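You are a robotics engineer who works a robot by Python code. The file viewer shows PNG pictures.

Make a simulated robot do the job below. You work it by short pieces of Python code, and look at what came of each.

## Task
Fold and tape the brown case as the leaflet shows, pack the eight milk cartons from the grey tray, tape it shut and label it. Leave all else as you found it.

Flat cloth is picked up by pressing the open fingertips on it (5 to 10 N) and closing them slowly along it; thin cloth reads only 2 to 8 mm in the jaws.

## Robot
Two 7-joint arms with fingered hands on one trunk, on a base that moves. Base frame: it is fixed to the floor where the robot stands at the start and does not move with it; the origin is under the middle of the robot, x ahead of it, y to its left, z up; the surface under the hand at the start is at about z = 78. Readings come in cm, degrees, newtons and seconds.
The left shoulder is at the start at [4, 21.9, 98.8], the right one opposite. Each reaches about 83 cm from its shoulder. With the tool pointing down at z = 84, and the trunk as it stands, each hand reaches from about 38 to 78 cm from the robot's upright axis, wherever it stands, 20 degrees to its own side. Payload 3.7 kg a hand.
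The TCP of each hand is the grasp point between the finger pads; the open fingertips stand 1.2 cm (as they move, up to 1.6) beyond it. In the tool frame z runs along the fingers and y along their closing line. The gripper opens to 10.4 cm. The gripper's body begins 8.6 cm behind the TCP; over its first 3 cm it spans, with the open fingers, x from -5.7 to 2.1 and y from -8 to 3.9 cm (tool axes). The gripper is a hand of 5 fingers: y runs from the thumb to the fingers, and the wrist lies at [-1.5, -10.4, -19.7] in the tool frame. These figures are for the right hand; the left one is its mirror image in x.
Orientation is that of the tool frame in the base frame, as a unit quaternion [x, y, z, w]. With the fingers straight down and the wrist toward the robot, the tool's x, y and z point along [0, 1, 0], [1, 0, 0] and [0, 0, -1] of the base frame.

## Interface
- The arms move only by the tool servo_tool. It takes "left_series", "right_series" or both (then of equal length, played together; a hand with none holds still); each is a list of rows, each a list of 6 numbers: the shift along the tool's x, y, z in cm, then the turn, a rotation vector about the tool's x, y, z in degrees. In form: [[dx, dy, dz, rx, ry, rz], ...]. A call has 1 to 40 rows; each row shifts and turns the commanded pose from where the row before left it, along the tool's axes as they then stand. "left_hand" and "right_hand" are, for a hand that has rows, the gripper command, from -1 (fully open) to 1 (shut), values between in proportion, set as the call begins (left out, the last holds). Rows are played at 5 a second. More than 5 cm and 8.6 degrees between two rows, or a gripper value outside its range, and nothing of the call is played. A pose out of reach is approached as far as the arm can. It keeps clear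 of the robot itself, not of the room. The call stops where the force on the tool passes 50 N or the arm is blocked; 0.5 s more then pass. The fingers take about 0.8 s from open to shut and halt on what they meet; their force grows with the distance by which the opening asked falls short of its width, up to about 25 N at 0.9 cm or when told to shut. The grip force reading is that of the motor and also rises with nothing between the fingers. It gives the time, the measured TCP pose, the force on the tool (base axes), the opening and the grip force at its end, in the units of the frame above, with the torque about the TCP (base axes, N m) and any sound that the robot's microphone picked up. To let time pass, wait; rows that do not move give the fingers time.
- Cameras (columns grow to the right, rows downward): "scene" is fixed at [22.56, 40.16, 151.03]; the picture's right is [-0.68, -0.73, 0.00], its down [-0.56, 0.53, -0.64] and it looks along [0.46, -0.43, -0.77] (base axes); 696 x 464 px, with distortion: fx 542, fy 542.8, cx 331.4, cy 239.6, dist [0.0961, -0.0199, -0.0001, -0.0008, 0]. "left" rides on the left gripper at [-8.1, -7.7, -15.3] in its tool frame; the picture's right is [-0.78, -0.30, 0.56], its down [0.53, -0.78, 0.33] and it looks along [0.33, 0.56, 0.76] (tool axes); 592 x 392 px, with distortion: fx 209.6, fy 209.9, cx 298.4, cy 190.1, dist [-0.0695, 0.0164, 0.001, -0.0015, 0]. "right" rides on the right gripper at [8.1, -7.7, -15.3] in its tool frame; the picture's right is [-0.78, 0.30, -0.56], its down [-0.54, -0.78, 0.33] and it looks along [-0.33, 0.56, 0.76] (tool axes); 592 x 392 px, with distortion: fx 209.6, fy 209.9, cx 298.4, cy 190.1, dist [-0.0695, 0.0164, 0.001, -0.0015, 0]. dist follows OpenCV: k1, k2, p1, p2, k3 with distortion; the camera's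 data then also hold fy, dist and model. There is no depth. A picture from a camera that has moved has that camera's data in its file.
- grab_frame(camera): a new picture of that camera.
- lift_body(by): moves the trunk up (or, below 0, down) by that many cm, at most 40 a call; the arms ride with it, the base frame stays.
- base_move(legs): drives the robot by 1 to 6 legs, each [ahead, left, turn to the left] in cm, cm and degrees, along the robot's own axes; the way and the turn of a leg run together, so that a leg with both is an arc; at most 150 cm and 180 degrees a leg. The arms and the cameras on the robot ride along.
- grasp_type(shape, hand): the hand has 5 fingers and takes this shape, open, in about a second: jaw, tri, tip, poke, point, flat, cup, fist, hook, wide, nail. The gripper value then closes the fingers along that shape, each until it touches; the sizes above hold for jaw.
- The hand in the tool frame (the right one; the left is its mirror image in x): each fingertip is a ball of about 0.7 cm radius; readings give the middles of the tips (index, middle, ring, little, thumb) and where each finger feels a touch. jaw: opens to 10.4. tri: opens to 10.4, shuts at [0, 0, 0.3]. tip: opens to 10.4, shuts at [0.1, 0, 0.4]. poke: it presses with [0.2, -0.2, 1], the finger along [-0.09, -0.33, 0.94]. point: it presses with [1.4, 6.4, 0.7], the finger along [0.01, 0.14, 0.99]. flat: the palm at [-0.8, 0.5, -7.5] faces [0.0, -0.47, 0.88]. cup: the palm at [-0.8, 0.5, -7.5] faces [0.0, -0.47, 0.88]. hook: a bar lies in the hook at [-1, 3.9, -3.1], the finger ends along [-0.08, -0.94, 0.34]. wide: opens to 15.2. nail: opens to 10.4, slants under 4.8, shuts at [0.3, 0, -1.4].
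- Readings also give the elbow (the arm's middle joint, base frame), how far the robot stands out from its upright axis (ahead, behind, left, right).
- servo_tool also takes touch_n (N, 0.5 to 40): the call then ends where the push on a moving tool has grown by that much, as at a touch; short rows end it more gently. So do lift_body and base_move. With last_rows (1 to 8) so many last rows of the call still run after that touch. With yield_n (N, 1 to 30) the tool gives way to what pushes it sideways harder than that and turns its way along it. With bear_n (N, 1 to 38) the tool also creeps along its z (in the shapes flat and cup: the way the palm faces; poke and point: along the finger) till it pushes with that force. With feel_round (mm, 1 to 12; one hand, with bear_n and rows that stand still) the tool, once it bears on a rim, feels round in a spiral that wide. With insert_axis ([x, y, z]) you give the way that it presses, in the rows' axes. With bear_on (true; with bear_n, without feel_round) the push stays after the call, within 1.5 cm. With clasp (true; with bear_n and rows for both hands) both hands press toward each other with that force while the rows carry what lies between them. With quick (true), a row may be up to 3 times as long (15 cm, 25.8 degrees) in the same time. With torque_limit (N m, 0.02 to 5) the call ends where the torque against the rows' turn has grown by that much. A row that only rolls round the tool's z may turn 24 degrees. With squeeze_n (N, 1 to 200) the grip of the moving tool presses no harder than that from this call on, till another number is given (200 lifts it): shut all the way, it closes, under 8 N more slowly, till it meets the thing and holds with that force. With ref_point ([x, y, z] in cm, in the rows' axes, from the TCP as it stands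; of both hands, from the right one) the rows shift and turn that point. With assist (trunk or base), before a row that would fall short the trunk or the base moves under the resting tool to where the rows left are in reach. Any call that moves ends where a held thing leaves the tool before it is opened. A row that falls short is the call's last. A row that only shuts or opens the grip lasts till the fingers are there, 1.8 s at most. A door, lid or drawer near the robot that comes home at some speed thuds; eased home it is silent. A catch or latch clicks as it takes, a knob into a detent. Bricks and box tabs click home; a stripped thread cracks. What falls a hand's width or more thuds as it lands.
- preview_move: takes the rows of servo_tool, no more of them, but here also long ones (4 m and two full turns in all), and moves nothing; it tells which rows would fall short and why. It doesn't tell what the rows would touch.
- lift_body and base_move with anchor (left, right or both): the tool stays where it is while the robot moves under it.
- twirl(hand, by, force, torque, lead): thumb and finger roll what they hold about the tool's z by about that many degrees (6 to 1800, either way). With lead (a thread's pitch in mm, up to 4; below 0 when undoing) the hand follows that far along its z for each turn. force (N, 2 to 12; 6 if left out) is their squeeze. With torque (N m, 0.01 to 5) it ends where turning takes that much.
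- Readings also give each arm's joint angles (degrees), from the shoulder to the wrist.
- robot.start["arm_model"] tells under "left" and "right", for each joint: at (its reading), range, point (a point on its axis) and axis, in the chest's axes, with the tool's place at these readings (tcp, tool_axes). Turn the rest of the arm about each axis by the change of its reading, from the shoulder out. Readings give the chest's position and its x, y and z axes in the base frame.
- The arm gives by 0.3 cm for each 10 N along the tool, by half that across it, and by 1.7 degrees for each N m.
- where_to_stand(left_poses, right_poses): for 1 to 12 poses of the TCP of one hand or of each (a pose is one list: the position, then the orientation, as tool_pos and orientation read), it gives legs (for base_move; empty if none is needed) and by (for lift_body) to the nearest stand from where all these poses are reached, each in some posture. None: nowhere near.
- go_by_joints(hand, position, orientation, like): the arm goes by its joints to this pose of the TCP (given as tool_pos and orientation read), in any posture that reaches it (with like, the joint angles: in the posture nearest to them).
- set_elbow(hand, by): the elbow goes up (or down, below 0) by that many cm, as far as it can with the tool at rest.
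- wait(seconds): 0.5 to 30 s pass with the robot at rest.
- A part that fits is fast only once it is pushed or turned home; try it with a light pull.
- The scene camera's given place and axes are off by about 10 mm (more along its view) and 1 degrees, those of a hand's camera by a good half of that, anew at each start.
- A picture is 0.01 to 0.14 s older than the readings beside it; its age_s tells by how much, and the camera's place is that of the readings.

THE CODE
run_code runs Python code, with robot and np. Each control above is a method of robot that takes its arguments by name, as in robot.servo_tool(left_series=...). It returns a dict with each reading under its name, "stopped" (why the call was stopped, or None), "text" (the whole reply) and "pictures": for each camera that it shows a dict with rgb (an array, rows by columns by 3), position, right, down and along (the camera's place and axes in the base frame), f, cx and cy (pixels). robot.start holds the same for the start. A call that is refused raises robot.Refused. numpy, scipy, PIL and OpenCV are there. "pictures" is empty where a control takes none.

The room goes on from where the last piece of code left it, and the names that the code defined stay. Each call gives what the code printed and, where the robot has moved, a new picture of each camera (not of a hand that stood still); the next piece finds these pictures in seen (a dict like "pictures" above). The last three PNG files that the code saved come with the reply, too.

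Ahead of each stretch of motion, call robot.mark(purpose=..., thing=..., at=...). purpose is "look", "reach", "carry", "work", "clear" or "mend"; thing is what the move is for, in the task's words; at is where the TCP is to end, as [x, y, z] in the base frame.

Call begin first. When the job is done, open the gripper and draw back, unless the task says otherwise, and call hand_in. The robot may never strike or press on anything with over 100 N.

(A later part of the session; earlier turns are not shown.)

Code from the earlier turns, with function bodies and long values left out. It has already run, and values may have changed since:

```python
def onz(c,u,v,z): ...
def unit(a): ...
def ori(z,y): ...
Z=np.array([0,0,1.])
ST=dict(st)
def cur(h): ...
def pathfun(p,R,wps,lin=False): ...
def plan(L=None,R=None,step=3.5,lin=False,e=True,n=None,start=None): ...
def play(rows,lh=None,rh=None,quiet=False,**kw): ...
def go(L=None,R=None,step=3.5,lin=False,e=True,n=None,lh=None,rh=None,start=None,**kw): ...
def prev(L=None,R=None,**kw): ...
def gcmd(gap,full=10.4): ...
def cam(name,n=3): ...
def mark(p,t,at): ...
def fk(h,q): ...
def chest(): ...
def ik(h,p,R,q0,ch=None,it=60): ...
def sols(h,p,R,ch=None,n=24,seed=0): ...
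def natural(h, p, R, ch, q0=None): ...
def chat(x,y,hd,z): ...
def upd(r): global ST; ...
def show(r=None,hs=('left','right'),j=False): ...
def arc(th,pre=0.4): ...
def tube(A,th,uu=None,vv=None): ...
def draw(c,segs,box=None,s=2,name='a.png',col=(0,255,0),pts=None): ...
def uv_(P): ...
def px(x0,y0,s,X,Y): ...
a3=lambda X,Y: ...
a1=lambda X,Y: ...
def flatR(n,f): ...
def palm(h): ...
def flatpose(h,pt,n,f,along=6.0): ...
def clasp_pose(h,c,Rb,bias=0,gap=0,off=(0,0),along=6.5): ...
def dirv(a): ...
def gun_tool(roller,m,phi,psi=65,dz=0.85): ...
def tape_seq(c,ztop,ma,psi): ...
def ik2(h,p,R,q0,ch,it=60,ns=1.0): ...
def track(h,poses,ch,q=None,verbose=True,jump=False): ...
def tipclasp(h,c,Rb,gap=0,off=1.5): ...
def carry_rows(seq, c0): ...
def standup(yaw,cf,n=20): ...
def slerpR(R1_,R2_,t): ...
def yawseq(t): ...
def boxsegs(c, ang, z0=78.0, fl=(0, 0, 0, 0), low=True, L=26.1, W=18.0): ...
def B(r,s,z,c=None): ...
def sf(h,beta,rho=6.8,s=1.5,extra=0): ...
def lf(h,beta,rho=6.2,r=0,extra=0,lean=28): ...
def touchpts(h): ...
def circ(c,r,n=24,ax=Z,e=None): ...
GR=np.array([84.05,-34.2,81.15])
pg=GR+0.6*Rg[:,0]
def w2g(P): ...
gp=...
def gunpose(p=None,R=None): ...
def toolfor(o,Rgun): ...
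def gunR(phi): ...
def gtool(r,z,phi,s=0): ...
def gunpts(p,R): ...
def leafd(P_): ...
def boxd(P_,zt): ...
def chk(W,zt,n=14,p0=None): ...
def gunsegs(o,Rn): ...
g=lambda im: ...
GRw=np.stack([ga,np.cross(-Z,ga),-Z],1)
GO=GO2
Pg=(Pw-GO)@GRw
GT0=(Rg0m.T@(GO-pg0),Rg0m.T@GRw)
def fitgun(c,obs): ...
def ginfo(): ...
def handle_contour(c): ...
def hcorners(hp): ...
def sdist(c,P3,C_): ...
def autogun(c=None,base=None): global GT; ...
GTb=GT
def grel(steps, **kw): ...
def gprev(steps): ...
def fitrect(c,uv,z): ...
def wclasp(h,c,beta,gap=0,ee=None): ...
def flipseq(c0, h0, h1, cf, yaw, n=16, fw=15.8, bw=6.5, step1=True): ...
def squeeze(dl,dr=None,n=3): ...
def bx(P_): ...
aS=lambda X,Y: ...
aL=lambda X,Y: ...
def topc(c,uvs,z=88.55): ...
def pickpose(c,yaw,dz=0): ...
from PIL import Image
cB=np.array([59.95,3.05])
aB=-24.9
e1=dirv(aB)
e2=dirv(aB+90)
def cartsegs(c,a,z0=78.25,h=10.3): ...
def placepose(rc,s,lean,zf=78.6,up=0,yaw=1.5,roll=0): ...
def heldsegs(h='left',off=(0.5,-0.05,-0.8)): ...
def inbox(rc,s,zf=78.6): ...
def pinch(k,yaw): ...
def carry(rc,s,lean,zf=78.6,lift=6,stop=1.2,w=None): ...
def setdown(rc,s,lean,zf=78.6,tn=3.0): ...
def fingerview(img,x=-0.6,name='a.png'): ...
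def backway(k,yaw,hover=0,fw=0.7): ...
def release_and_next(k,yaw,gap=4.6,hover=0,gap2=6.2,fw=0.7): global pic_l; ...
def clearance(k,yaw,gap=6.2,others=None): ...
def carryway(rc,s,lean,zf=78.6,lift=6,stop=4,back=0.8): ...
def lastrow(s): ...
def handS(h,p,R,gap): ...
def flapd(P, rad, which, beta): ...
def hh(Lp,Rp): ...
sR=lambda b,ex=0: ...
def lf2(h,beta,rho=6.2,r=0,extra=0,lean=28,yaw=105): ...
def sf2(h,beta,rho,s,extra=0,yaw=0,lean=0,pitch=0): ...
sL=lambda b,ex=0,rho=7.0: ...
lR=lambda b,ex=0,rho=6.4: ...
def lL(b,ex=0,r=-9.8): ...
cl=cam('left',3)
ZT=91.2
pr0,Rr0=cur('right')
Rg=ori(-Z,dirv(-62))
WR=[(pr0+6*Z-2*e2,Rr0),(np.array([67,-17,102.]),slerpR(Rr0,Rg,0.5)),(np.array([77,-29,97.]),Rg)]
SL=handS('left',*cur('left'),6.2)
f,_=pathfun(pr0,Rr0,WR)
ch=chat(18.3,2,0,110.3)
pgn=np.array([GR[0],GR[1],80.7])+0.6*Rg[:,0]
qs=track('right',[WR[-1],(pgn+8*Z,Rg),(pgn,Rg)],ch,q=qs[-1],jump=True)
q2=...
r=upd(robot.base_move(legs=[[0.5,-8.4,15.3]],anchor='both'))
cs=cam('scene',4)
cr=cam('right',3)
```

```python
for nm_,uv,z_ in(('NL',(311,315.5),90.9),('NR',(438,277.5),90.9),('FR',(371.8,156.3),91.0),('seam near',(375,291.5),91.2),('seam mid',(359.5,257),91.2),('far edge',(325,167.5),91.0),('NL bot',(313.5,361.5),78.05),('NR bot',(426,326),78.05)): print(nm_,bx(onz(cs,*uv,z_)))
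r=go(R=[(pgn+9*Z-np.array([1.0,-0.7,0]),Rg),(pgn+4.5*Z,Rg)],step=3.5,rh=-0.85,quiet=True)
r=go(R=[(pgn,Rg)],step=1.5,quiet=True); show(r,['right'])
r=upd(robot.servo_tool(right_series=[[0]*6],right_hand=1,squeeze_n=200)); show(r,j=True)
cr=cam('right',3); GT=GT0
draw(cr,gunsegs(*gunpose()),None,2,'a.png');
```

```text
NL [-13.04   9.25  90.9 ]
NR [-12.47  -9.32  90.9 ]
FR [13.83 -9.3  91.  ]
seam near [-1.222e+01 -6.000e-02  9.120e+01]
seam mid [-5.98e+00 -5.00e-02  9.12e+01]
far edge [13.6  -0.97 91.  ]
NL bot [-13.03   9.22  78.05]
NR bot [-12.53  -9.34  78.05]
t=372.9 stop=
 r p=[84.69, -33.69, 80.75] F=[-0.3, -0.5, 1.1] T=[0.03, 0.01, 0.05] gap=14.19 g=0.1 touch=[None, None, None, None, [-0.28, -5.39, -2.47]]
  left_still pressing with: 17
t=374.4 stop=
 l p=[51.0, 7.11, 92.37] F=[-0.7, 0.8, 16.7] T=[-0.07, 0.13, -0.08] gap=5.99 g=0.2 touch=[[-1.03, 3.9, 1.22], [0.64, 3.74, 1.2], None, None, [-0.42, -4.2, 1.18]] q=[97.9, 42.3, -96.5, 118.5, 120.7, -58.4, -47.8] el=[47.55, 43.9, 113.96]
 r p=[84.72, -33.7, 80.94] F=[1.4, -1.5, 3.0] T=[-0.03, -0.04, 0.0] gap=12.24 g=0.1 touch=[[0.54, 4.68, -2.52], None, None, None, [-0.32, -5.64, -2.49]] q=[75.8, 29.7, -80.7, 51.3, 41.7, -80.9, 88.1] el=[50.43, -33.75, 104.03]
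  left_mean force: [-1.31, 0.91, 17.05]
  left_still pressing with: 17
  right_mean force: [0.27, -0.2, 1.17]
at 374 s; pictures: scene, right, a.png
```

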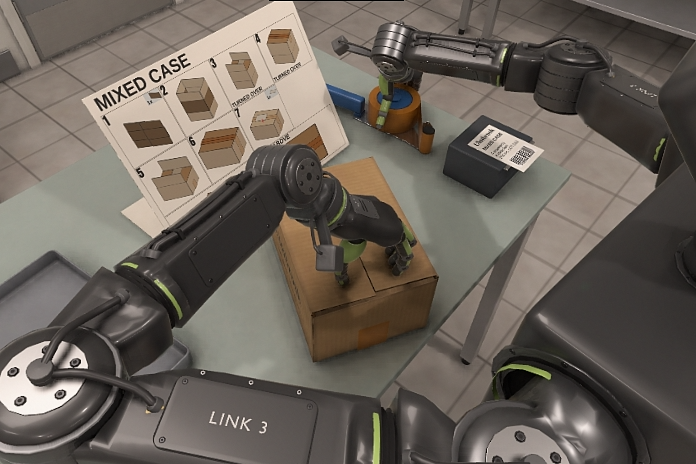

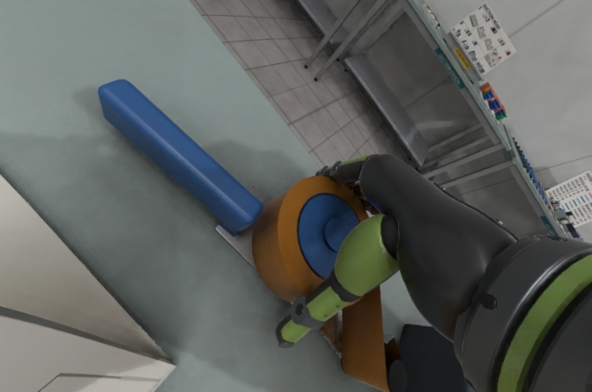

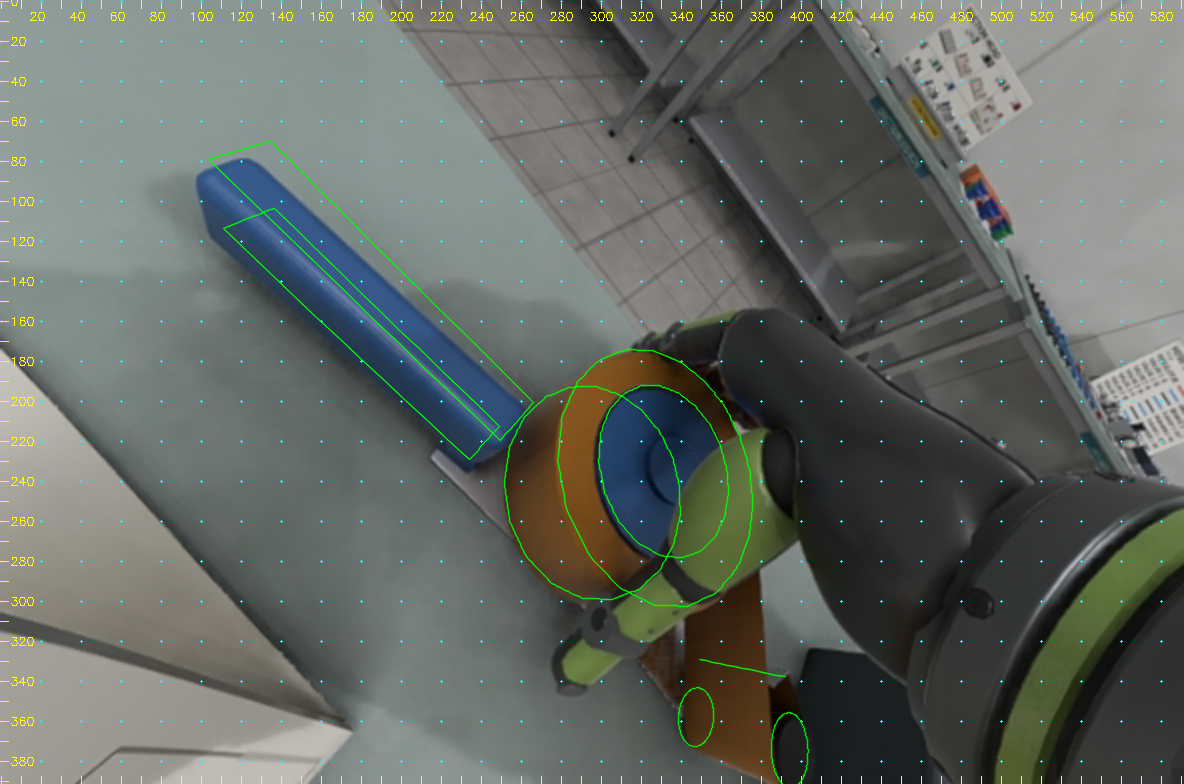

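```python
print(ST['right_fingertips'])
r=upd(robot.wait(seconds=1.0)); show(r,['right']); print(ST['right_fingertips'])
```

```text
[[0.57, 6.53, -0.04], [-1.15, 5.7, 0.47], [-2.73, 5.68, 0.04], [-4.33, 5.25, -1.69], [0.06, -7.95, -1.0]]
t=375.4 stop=
 r p=[84.51, -33.49, 80.97] F=[-1.9, -0.9, 6.8] T=[0.43, 0.11, 0.24] gap=10.73 g=25.3 touch=[[0.66, 4.84, -2.41], [-1.02, 5.18, 0.46], [-2.56, 4.78, -0.05], None, [0.0, -5.45, -2.26]]
  left_mean force: [-0.86, 0.47, 16.64]
  left_still pressing with: 17
  right_mean force: [-0.21, -0.65, 4.39]
[[0.66, 6.03, 0.24], [-1.09, 5.58, 0.42], [-2.76, 5.31, 0.03], [-4.19, 5.13, -1.62], [0.08, -6.49, -0.13]]
at 375 s; pictures: scene, right
```

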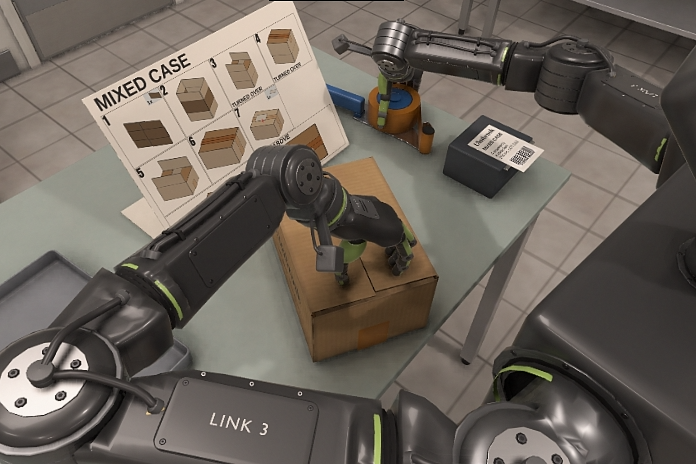

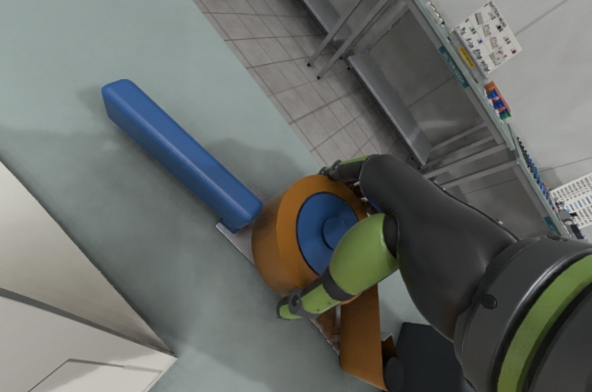

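```python
p,R=cur('right')
mark('carry','tape gun',gtool(18,95,-30)[0])
r=go(R=[(p+6*Z+np.array([-0.8,0.3,0]),R)],step=1.8); print(ST['right_fingertips'])
cr=cam('right',4); cs=cam('scene',3); GT=GT0
draw(cr,gunsegs(*gunpose()),(80,50,440,392),3,'a.png',pts=gunpose()[0]+Pg@gunpose()[1].T); draw(cs,gunsegs(*gunpose()),(300,30,480,180),6,'b.png'); print(Pg.round(2))
```

```text
t=377.7 stop=
 r p=[83.83, -33.29, 86.8] F=[0.0, -0.4, -3.4] T=[-0.03, 0.03, 0.0] gap=10.99 g=24.9 touch=[[0.72, 4.72, -2.3], [-0.99, 5.0, 0.5], [-2.63, 4.76, 0.14], None, [0.07, -5.63, -2.17]]
  left_still pressing with: 17
[[0.62, 5.72, 0.36], [-1.08, 5.5, 0.55], [-2.71, 5.13, 0.1], [-4.26, 5.14, -1.57], [0.06, -6.34, -0.13]]
[[ 26.42 -12.26  -1.45]
 [ 27.09 -10.92  -1.65]
 [ 26.53 -12.3    1.55]
 [ 16.39  -4.76  -1.55]
 [ 16.54  -7.2    2.85]
 [ 19.41  -2.39   2.85]
 [  2.33   1.67  -2.45]
 [  0.     0.    -2.48]
 [  0.35  -1.19   2.45]]
at 378 s; pictures: scene, right, a.png, b.png
```

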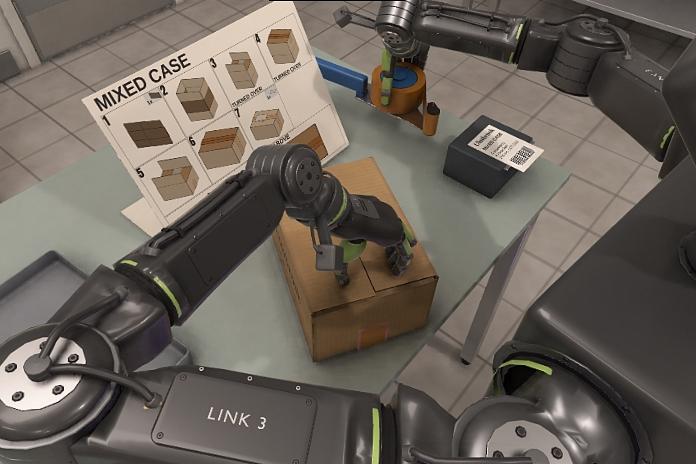

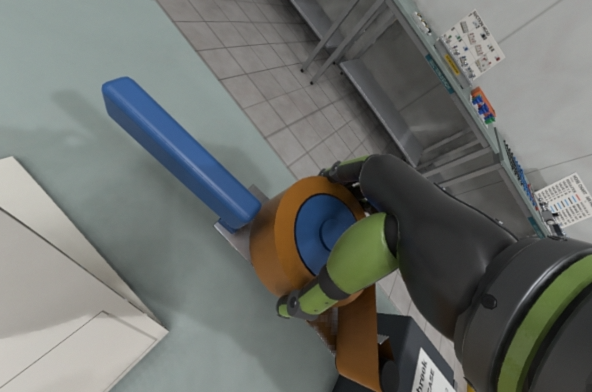

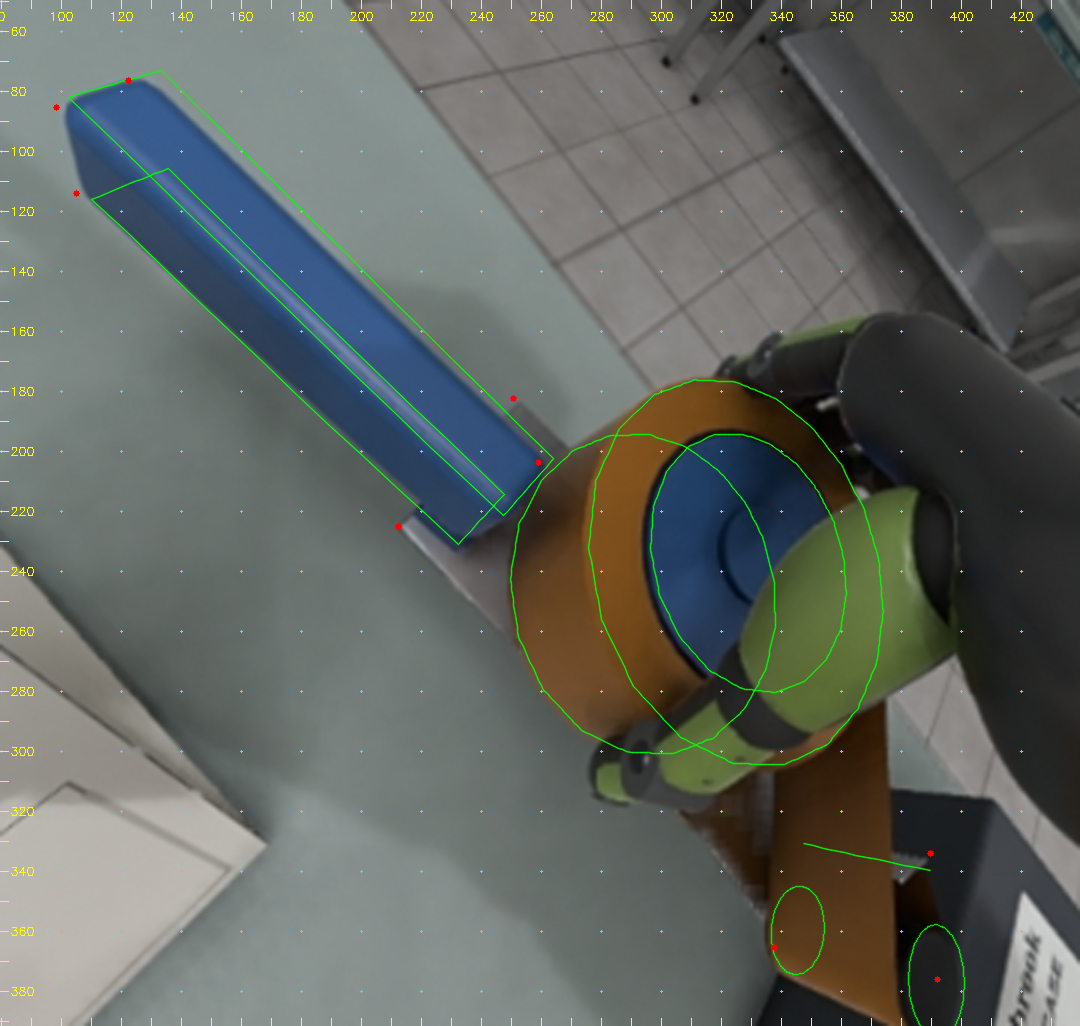

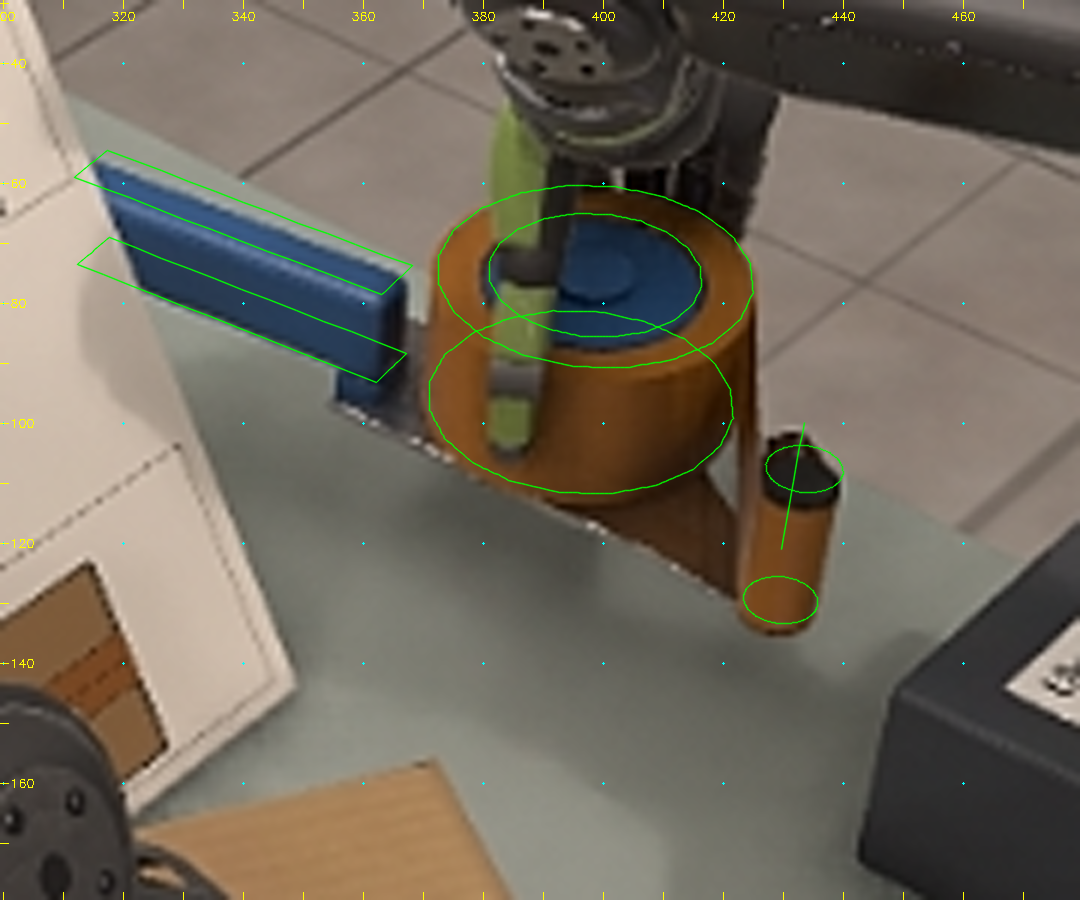

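```python
GT=fitgun(cr,{0:(101.5,86),1:(125.5,76.5),2:(107.5,114),3:(259.5,204),4:(213.5,225),5:(252,183),6:(388.5,336),7:(390.5,378),8:(335,365)}); GTc=GT
cB=cB+0.4*e1[:2]
p,R=cur('right'); T1=gtool(17,93,-30)
W=[(np.array([81,-31,96.]),slerpR(R,T1[1],0.15)),(np.array([79,-21,104.]),slerpR(R,T1[1],0.65)),(T1[0]+1.5*Z-3*e2,T1[1]),T1]
chk(W,ZT,16); track('right',W,chest()); prev(R=W);
```

```text
fit [-0.02 -0.12  0.19 -0.88  0.06  0.51] 1.1
[ 84. -33.  87.] leaf 6.7 box 19.7 19.5 minz 83.9
[ 82. -32.  91.] leaf 5.9 box 19.0 18.2 minz 87.8
[ 81. -31.  95.] leaf 3.5 box 18.2 17.2 minz 90.7
[ 81. -30.  97.] leaf 2.8 box 17.3 16.7 minz 91.9
[ 80. -29.  99.] leaf 5.0 box 16.3 16.3 minz 92.7
[ 80. -28. 100.] leaf 7.8 box 15.1 16.0 minz 93.2
[ 80. -26. 101.] leaf 10.8 box 13.8 15.8 minz 93.6
[ 79. -25. 102.] leaf 11.9 box 12.3 15.4 minz 93.8
[ 79. -23. 103.] leaf 11.9 box 10.7 15.1 minz 93.9
[ 79. -22. 104.] leaf 11.5 box 8.9 14.7 minz 94.0
[ 79. -20. 104.] leaf 11.5 box 7.2 14.4 minz 94.1
[ 79. -18. 105.] leaf 11.1 box 6.0 14.1 minz 94.2
[ 79. -15. 105.] leaf 10.7 box 5.6 13.9 minz 94.3
[ 80. -13. 106.] leaf 10.2 box 5.4 13.7 minz 94.4
[ 80. -10. 106.] leaf 9.6 box 5.1 12.4 minz 94.5
[ 81.  -7. 104.] leaf 7.4 box 4.2 10.0 minz 93.0
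r [ 81. -31.  96.] [ 84.  46. -73.  83.  49. -89.  93.] 0.0 el [ 46. -42. 109.] wr [ 71. -26. 115.]
r [ 79. -21. 104.] [ 64.  62. -55. 109.  46. -47. 108.] 0.0 el [ 38. -47. 105.] wr [ 60. -30. 113.]
r [ 80.  -9. 106.] [ 40.  41. -38. 103.  18. -15. 117.] 0.0 el [ 40. -40.  94.] wr [ 63. -23. 102.]
r [ 81.  -7. 104.] [ 39.  33. -35.  99.  20. -16. 107.] 0.0 el [ 41. -36.  91.] wr [ 64. -21. 101.]
every row is in reach
right fingertips at the last pose, as now bent (base frame): [[86.3, -8.7, 106.2], [86.5, -8.6, 104.5], [86.3, -9.0, 102.8], [85.9, -10.7, 101.3], [75.5, -4.3, 103.1]]
at 378 s; pictures: scene
```

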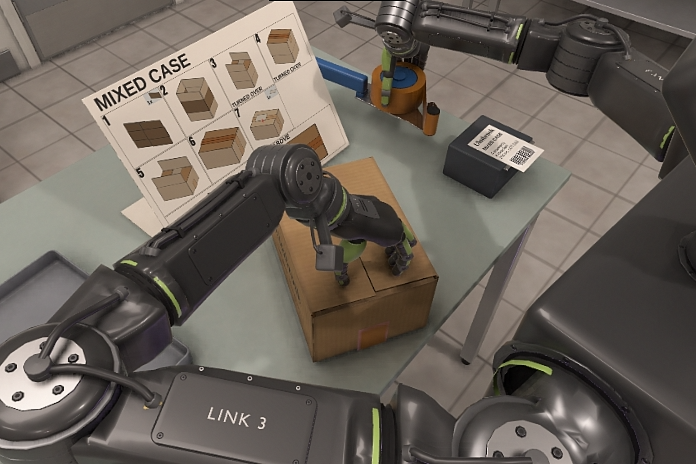

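```python
W=[(np.array([81.5,-35,96.]),slerpR(R,T1[1],0.08)),(np.array([79,-31,102.]),slerpR(R,T1[1],0.35)),(np.array([79,-20,105.]),slerpR(R,T1[1],0.72)),(T1[0]+1.5*Z-3*e2,T1[1]),T1]
chk(W,ZT,14)
f,_=pathfun(p,R,W); dmin=min(leafd(gunpose(*f(t))[0]+np.array([gp['hstart']+(gp['hend']-gp['hstart'])*u for u in np.linspace(0,1,8)])@gunpose(*f(t))[1].T) for t in np.linspace(0,1,40)); print(dmin)
pv=prev(R=W)
if dmin>5 and 'every row' in pv['text']:
    r=go(R=W,step=3.0); ginfo()
    r=upd(robot.base_move(legs=[[-12.3,0.5,0]],anchor='both')); show(r,j=True); print(ST['robot x, y, heading']); ginfo()
    cr=cam('right',4); cs=cam('scene',3)
    draw(cr,gunsegs(*gunpose())+boxsegs(cB,aB,low=False,fl=(None,)*4,z0=78.3,L=26.3),None,2,'a.png',pts=gunpose()[0]+Pg@gunpose()[1].T); draw(cs,gunsegs(*gunpose()),(240,0,480,240),4,'b.png');
```

```text
[ 84. -33.  87.] leaf 6.7 box 19.7 19.5 minz 83.9
[ 82. -35.  92.] leaf 8.2 box 21.1 20.1 minz 89.1
[ 81. -35.  96.] leaf 7.4 box 21.7 20.6 minz 92.4
[ 80. -34.  99.] leaf 6.7 box 21.1 20.4 minz 93.8
[ 79. -33. 101.] leaf 7.9 box 19.9 19.8 minz 94.6
[ 79. -31. 102.] leaf 10.5 box 18.5 19.2 minz 94.9
[ 79. -29. 103.] leaf 13.5 box 16.4 18.4 minz 94.9
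[ 79. -26. 104.] leaf 13.5 box 13.8 17.3 minz 94.8
[ 79. -23. 104.] leaf 12.4 box 10.9 16.1 minz 94.7
[ 79. -20. 105.] leaf 11.8 box 8.1 15.1 minz 94.6
[ 79. -17. 105.] leaf 11.2 box 6.1 14.4 minz 94.5
[ 79. -14. 106.] leaf 10.6 box 5.5 13.9 minz 94.5
[ 80. -11. 106.] leaf 9.8 box 5.2 12.9 minz 94.5
[ 81.  -7. 104.] leaf 7.4 box 4.2 10.0 minz 93.0
6.666472213724895
every row is in reach
right fingertips at the last pose, as now bent (base frame): [[86.3, -8.7, 106.2], [86.5, -8.6, 104.5], [86.3, -9.0, 102.9], [85.9, -10.7, 101.3], [75.5, -4.4, 103.1]]
t=383.0 stop=
 r p=[81.06, -6.59, 104.36] F=[0.4, -0.5, -4.3] T=[-0.02, -0.03, 0.05] gap=10.61 g=25.1 touch=[[0.6, 4.61, -2.17], [-1.09, 4.86, 0.54], [-2.57, 4.47, 0.19], None, [-0.01, -5.64, -2.12]]
  left_still pressing with: 17
roller r,s,z=16.76 -0.09 1.85 phi -30.1 axis err -0.1 -0.3 F r,s,z=0.6 -0.3 0.3 Te2 -0.04 | L F -2.0 0.4 17.5  []
t=386.2 stop=
 l p=[51.15, 7.04, 92.41] F=[-1.3, 0.7, 17.4] T=[-0.07, 0.18, -0.06] gap=6.01 g=0.0 touch=[[-0.99, 3.84, 1.15], [0.69, 3.76, 1.18], None, None, [-0.28, -4.24, 1.16]] q=[94.7, 31.2, -94.1, 87.6, 126.9, -70.1, -65.4] el=[38.15, 39.33, 112.77]
 r p=[81.06, -6.57, 104.47] F=[0.6, 0.2, -4.6] T=[-0.03, 0.02, 0.01] gap=10.63 g=25.1 touch=[[0.61, 4.51, -2.14], [-1.1, 4.84, 0.47], [-2.63, 4.57, 0.1], None, [-0.01, -5.8, -2.05]] q=[64.9, 27.7, -59.2, 62.5, 18.6, 3.0, 123.2] el=[37.01, -32.36, 99.66]
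  left_still pressing with: 17
[6.47, 3.0, -0.0]
roller r,s,z=16.74 -0.03 1.96 phi -30.1 axis err -0.0 -0.2 F r,s,z=0.5 0.4 0.0 Te2 0.01 | L F -1.5 0.1 17.4  []
at 386 s; pictures: scene, right, a.png, b.png
```

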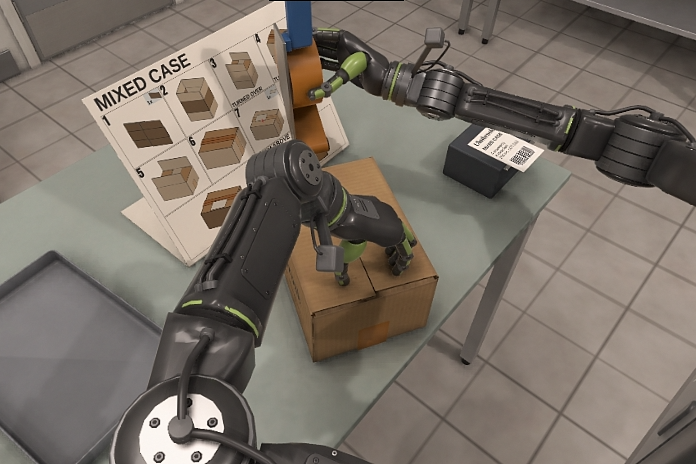

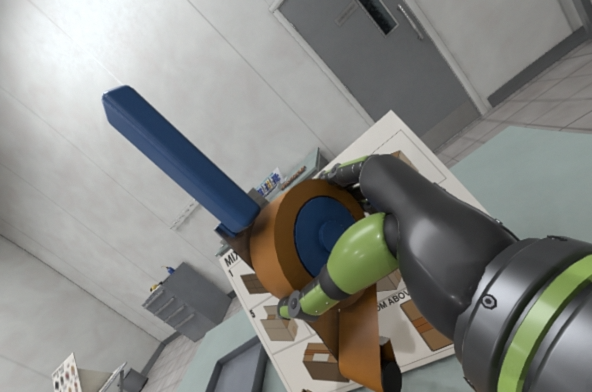

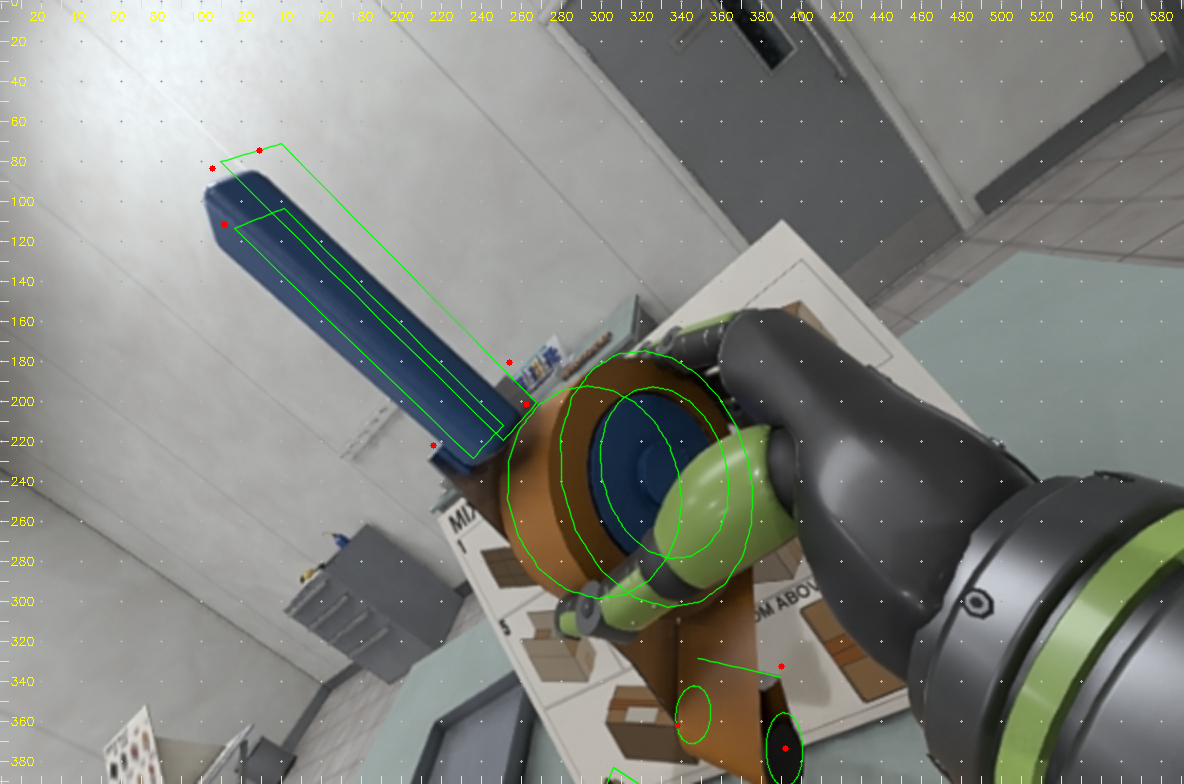

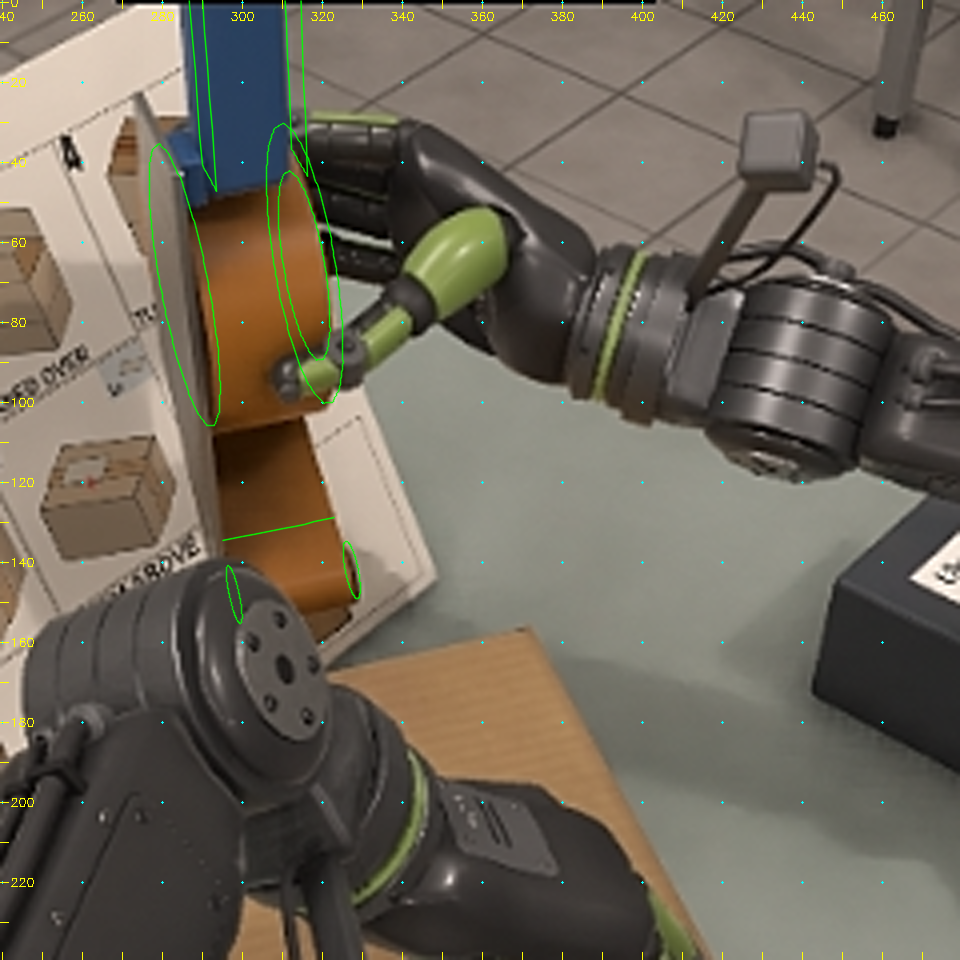

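```python
GT=fitgun(cr,{0:(101.5,96),1:(125.5,84.5),2:(108,121),3:(259,209),4:(214,229.5),5:(252,187),6:(389,339),7:(390.5,379)}); ginfo()
c2=dict(cr); c2['rgb']=g(cr['rgb'])
draw(c2,gunsegs(*gunpose()),(80,50,440,392),3,'a.png',pts=gunpose()[0]+Pg@gunpose()[1].T); draw(cs,gunsegs(*gunpose()),(260,0,380,180),6,'b.png');
```

```text
fit [-0.17 -0.54  0.37 -0.79 -0.59  0.23] 1.3
roller r,s,z=16.36 0.14 1.72 phi -29.8 axis err 0.0 -0.8 F r,s,z=0.5 0.4 0.0 Te2 0.01 | L F -1.5 0.1 17.4  []
at 386 s; pictures: a.png, b.png
```

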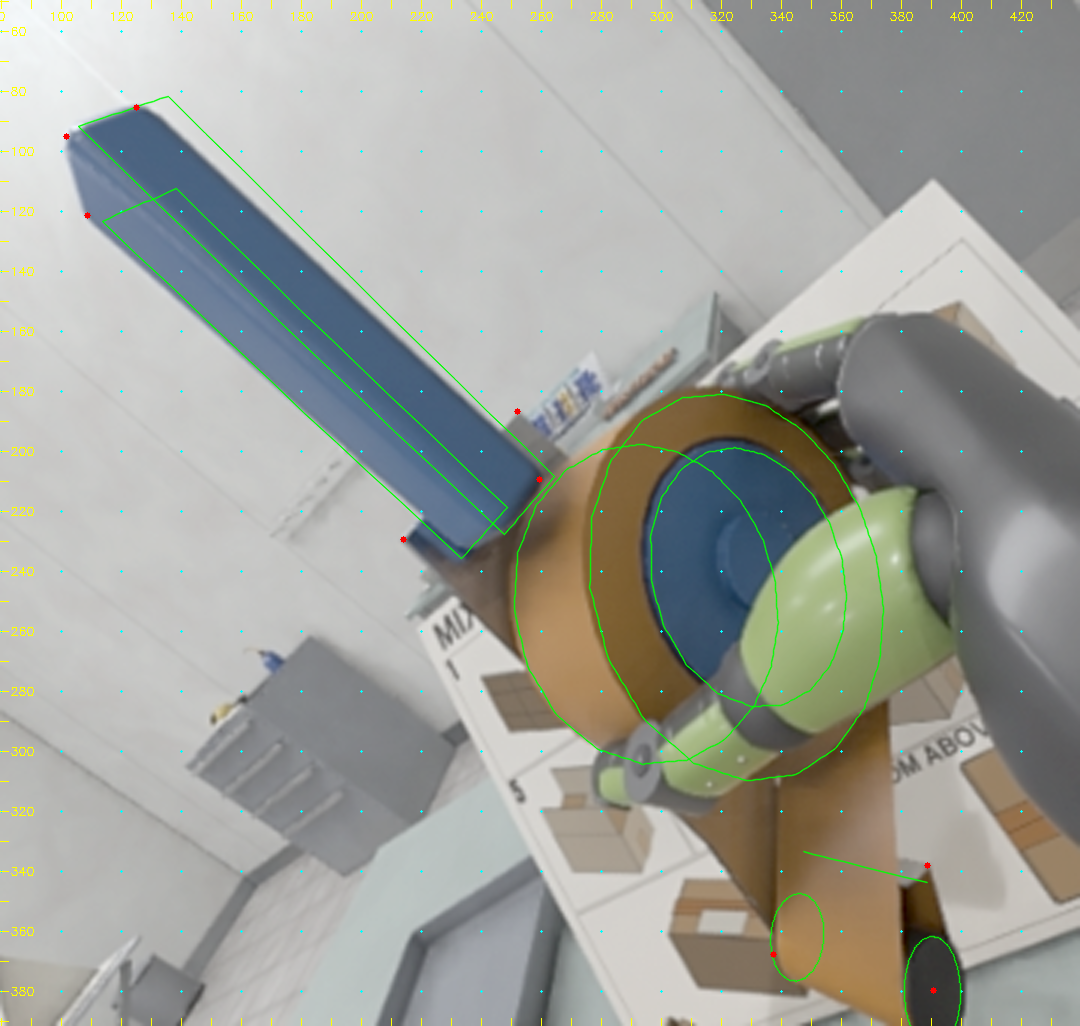

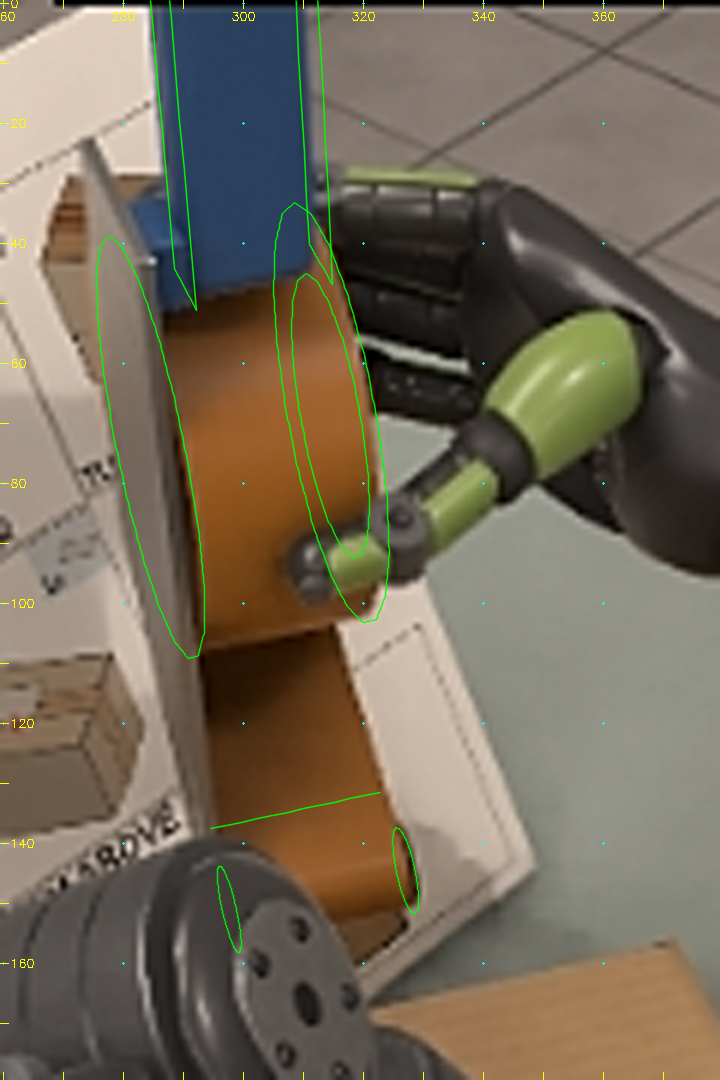

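```python
mark('work','tape on the top seam',gtool(14.1,ZT-5.2,-30)[0])
r=go(R=[gtool(15.7,ZT-2,-30),gtool(15.3,ZT-5.2,-30)],step=2.0,quiet=True); ginfo()
o,_=gunpose(); d=14.1-bx(o)[0]
r=grel([(d/4,0,0,0)]*4+[(0,0,0,0)]*2); ginfo(); show(r,['right'])
```

```text
roller r,s,z=15.16 -0.01 -5.36 phi -29.8 axis err 0.0 -0.1 F r,s,z=0.4 -0.4 0.2 Te2 -0.08 | L F -1.2 -1.0 16.4  []
roller r,s,z=14.31 -0.00 -5.21 phi -29.9 axis err 0.1 -0.0 F r,s,z=0.1 0.7 -0.6 Te2 -0.09 | L F -1.6 -0.2 16.7  []
t=388.9 stop=
 r p=[79.08, -6.0, 97.53] F=[0.4, 0.6, -5.2] T=[-0.06, -0.07, 0.04] gap=10.63 g=25.1 touch=[[0.64, 4.56, -2.2], [-1.14, 4.93, 0.4], [-2.56, 4.55, 0.13], None, [-0.17, -5.73, -2.13]]
  left_mean force: [-0.63, 1.04, 17.16]
  left_still pressing with: 17
  right_mean force: [0.05, 0.05, -4.45]
at 389 s; pictures: scene, right
```

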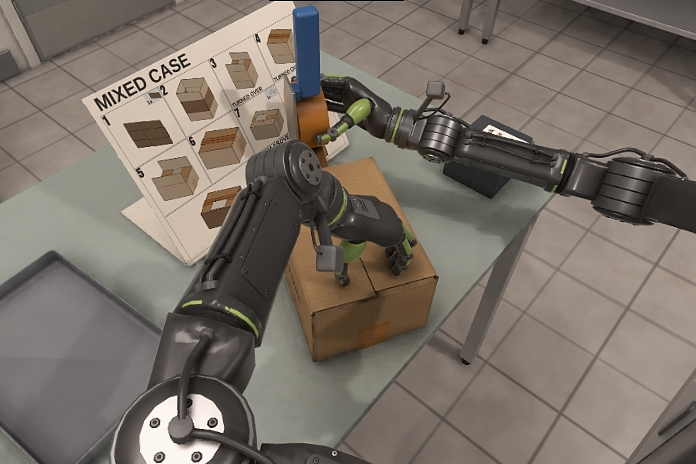

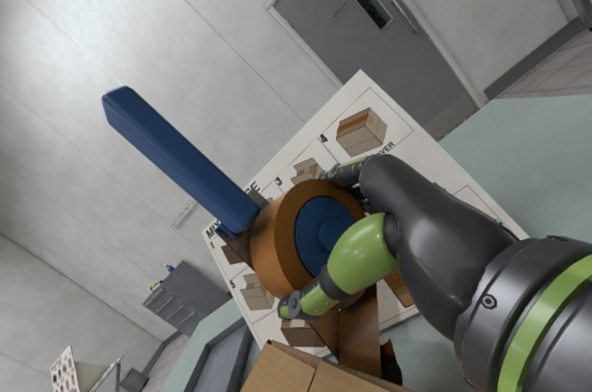

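```python
r=grel([(-0.25,0,0,0)]*2+[(0,0,0,0)]*2); ginfo(); print(r['right_mean force'])
F=(np.array(r['right_mean force'])+[0,0,4.6])@e1
if F<2.5:
    r=grel([(-0.2,0,0,0)]*2+[(0,0,0,0)]*2); ginfo(); print(r['right_mean force'])
cr=cam('right',3); c2=dict(cr); c2['rgb']=g(cr['rgb'])
draw(c2,gunsegs(*gunpose())+boxsegs(cB,aB,low=False,fl=(None,)*4,z0=78.3,L=26.3),(80,50,440,392),3,'a.png',pts=gunpose()[0]+Pg@gunpose()[1].T);
```

```text
roller r,s,z=13.83 0.06 -5.21 phi -29.4 axis err -0.2 0.1 F r,s,z=1.9 -0.1 0.4 Te2 -0.30 | L F -2.4 0.9 17.5  []
[2.55, -0.97, -3.56]
at 390 s; pictures: scene, right, a.png
```

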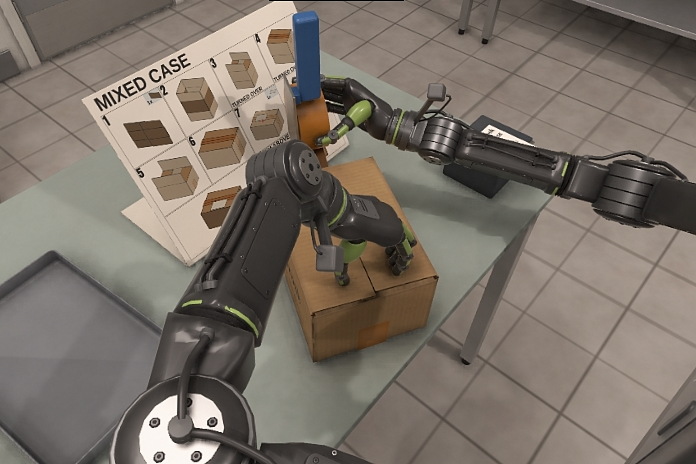

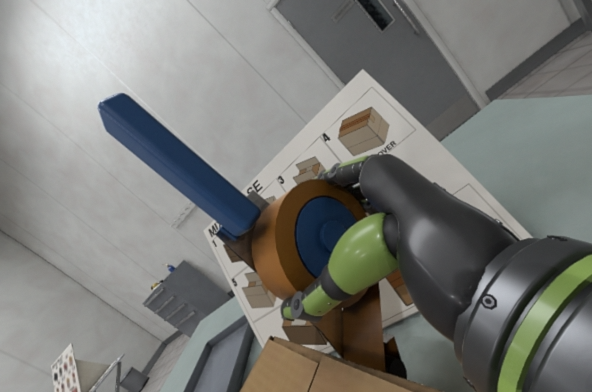

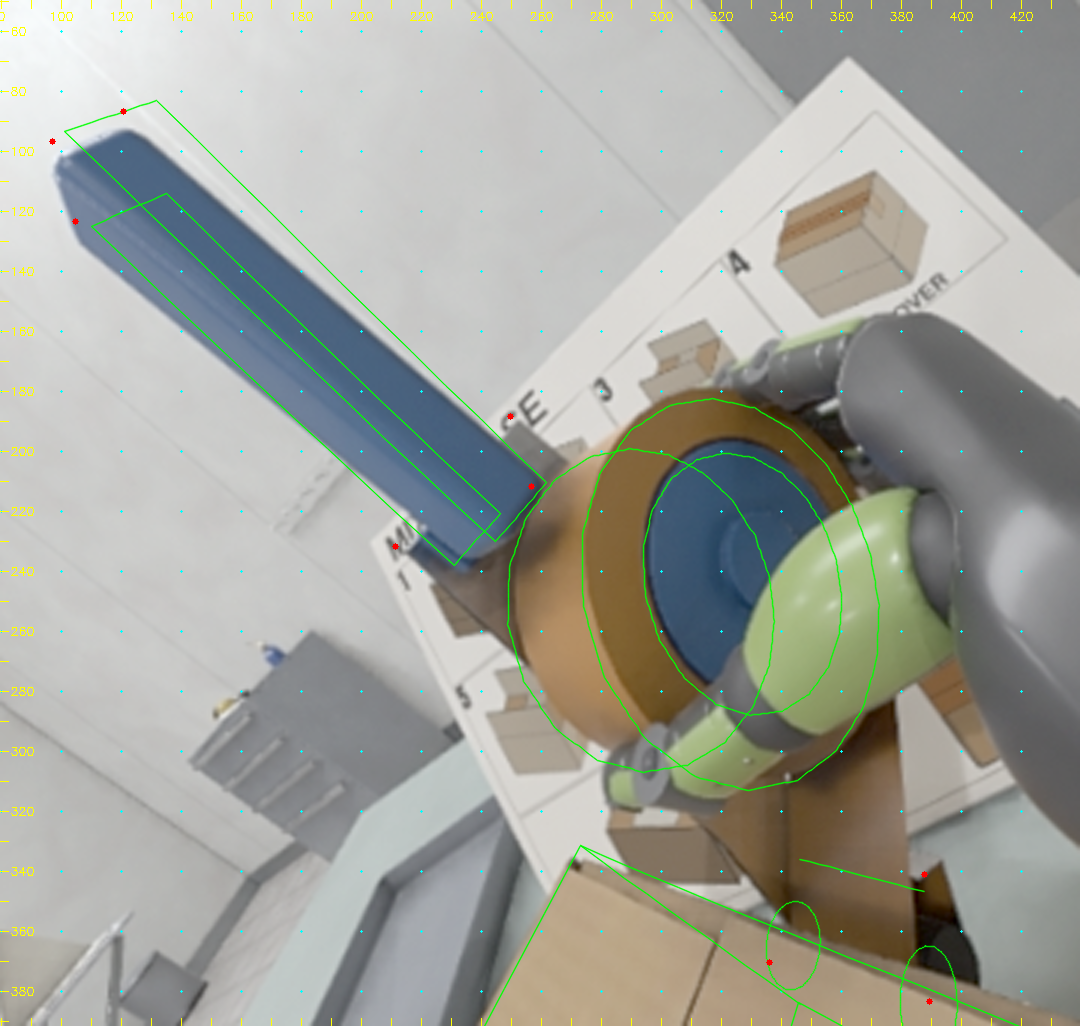

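```python
r=grel([(-0.25,0,0,0),(0,0,0.4,0),(0,0,0.8,0),(0,0,1.0,0),(0,0,1.0,0),(0,0,0.8,0),(0,0,0.4,0)]); ginfo(); show(r,['right'])
cr=cam('right',3); c2=dict(cr); c2['rgb']=g(cr['rgb'])
draw(c2,[],(80,50,440,392),3,'a.png',pts=gunpose()[0]+Pg@gunpose()[1].T);
```

```text
roller r,s,z=13.72 -0.07 -1.06 phi -29.1 axis err -0.1 0.1 F r,s,z=3.6 0.5 1.1 Te2 -0.43 | L F -1.2 0.5 16.7  ['rip']
t=391.7 stop=
 r p=[78.38, -5.75, 101.76] F=[3.5, -1.1, -3.5] T=[-0.18, -0.39, 0.03] gap=10.5 g=25.3 touch=[[0.63, 4.36, -2.09], [-1.15, 5.01, 0.51], [-2.68, 4.56, 0.25], None, [-0.07, -5.7, -1.73]]
  left_still pressing with: 17
  heard: rip
at 392 s; pictures: scene, right, a.png
```

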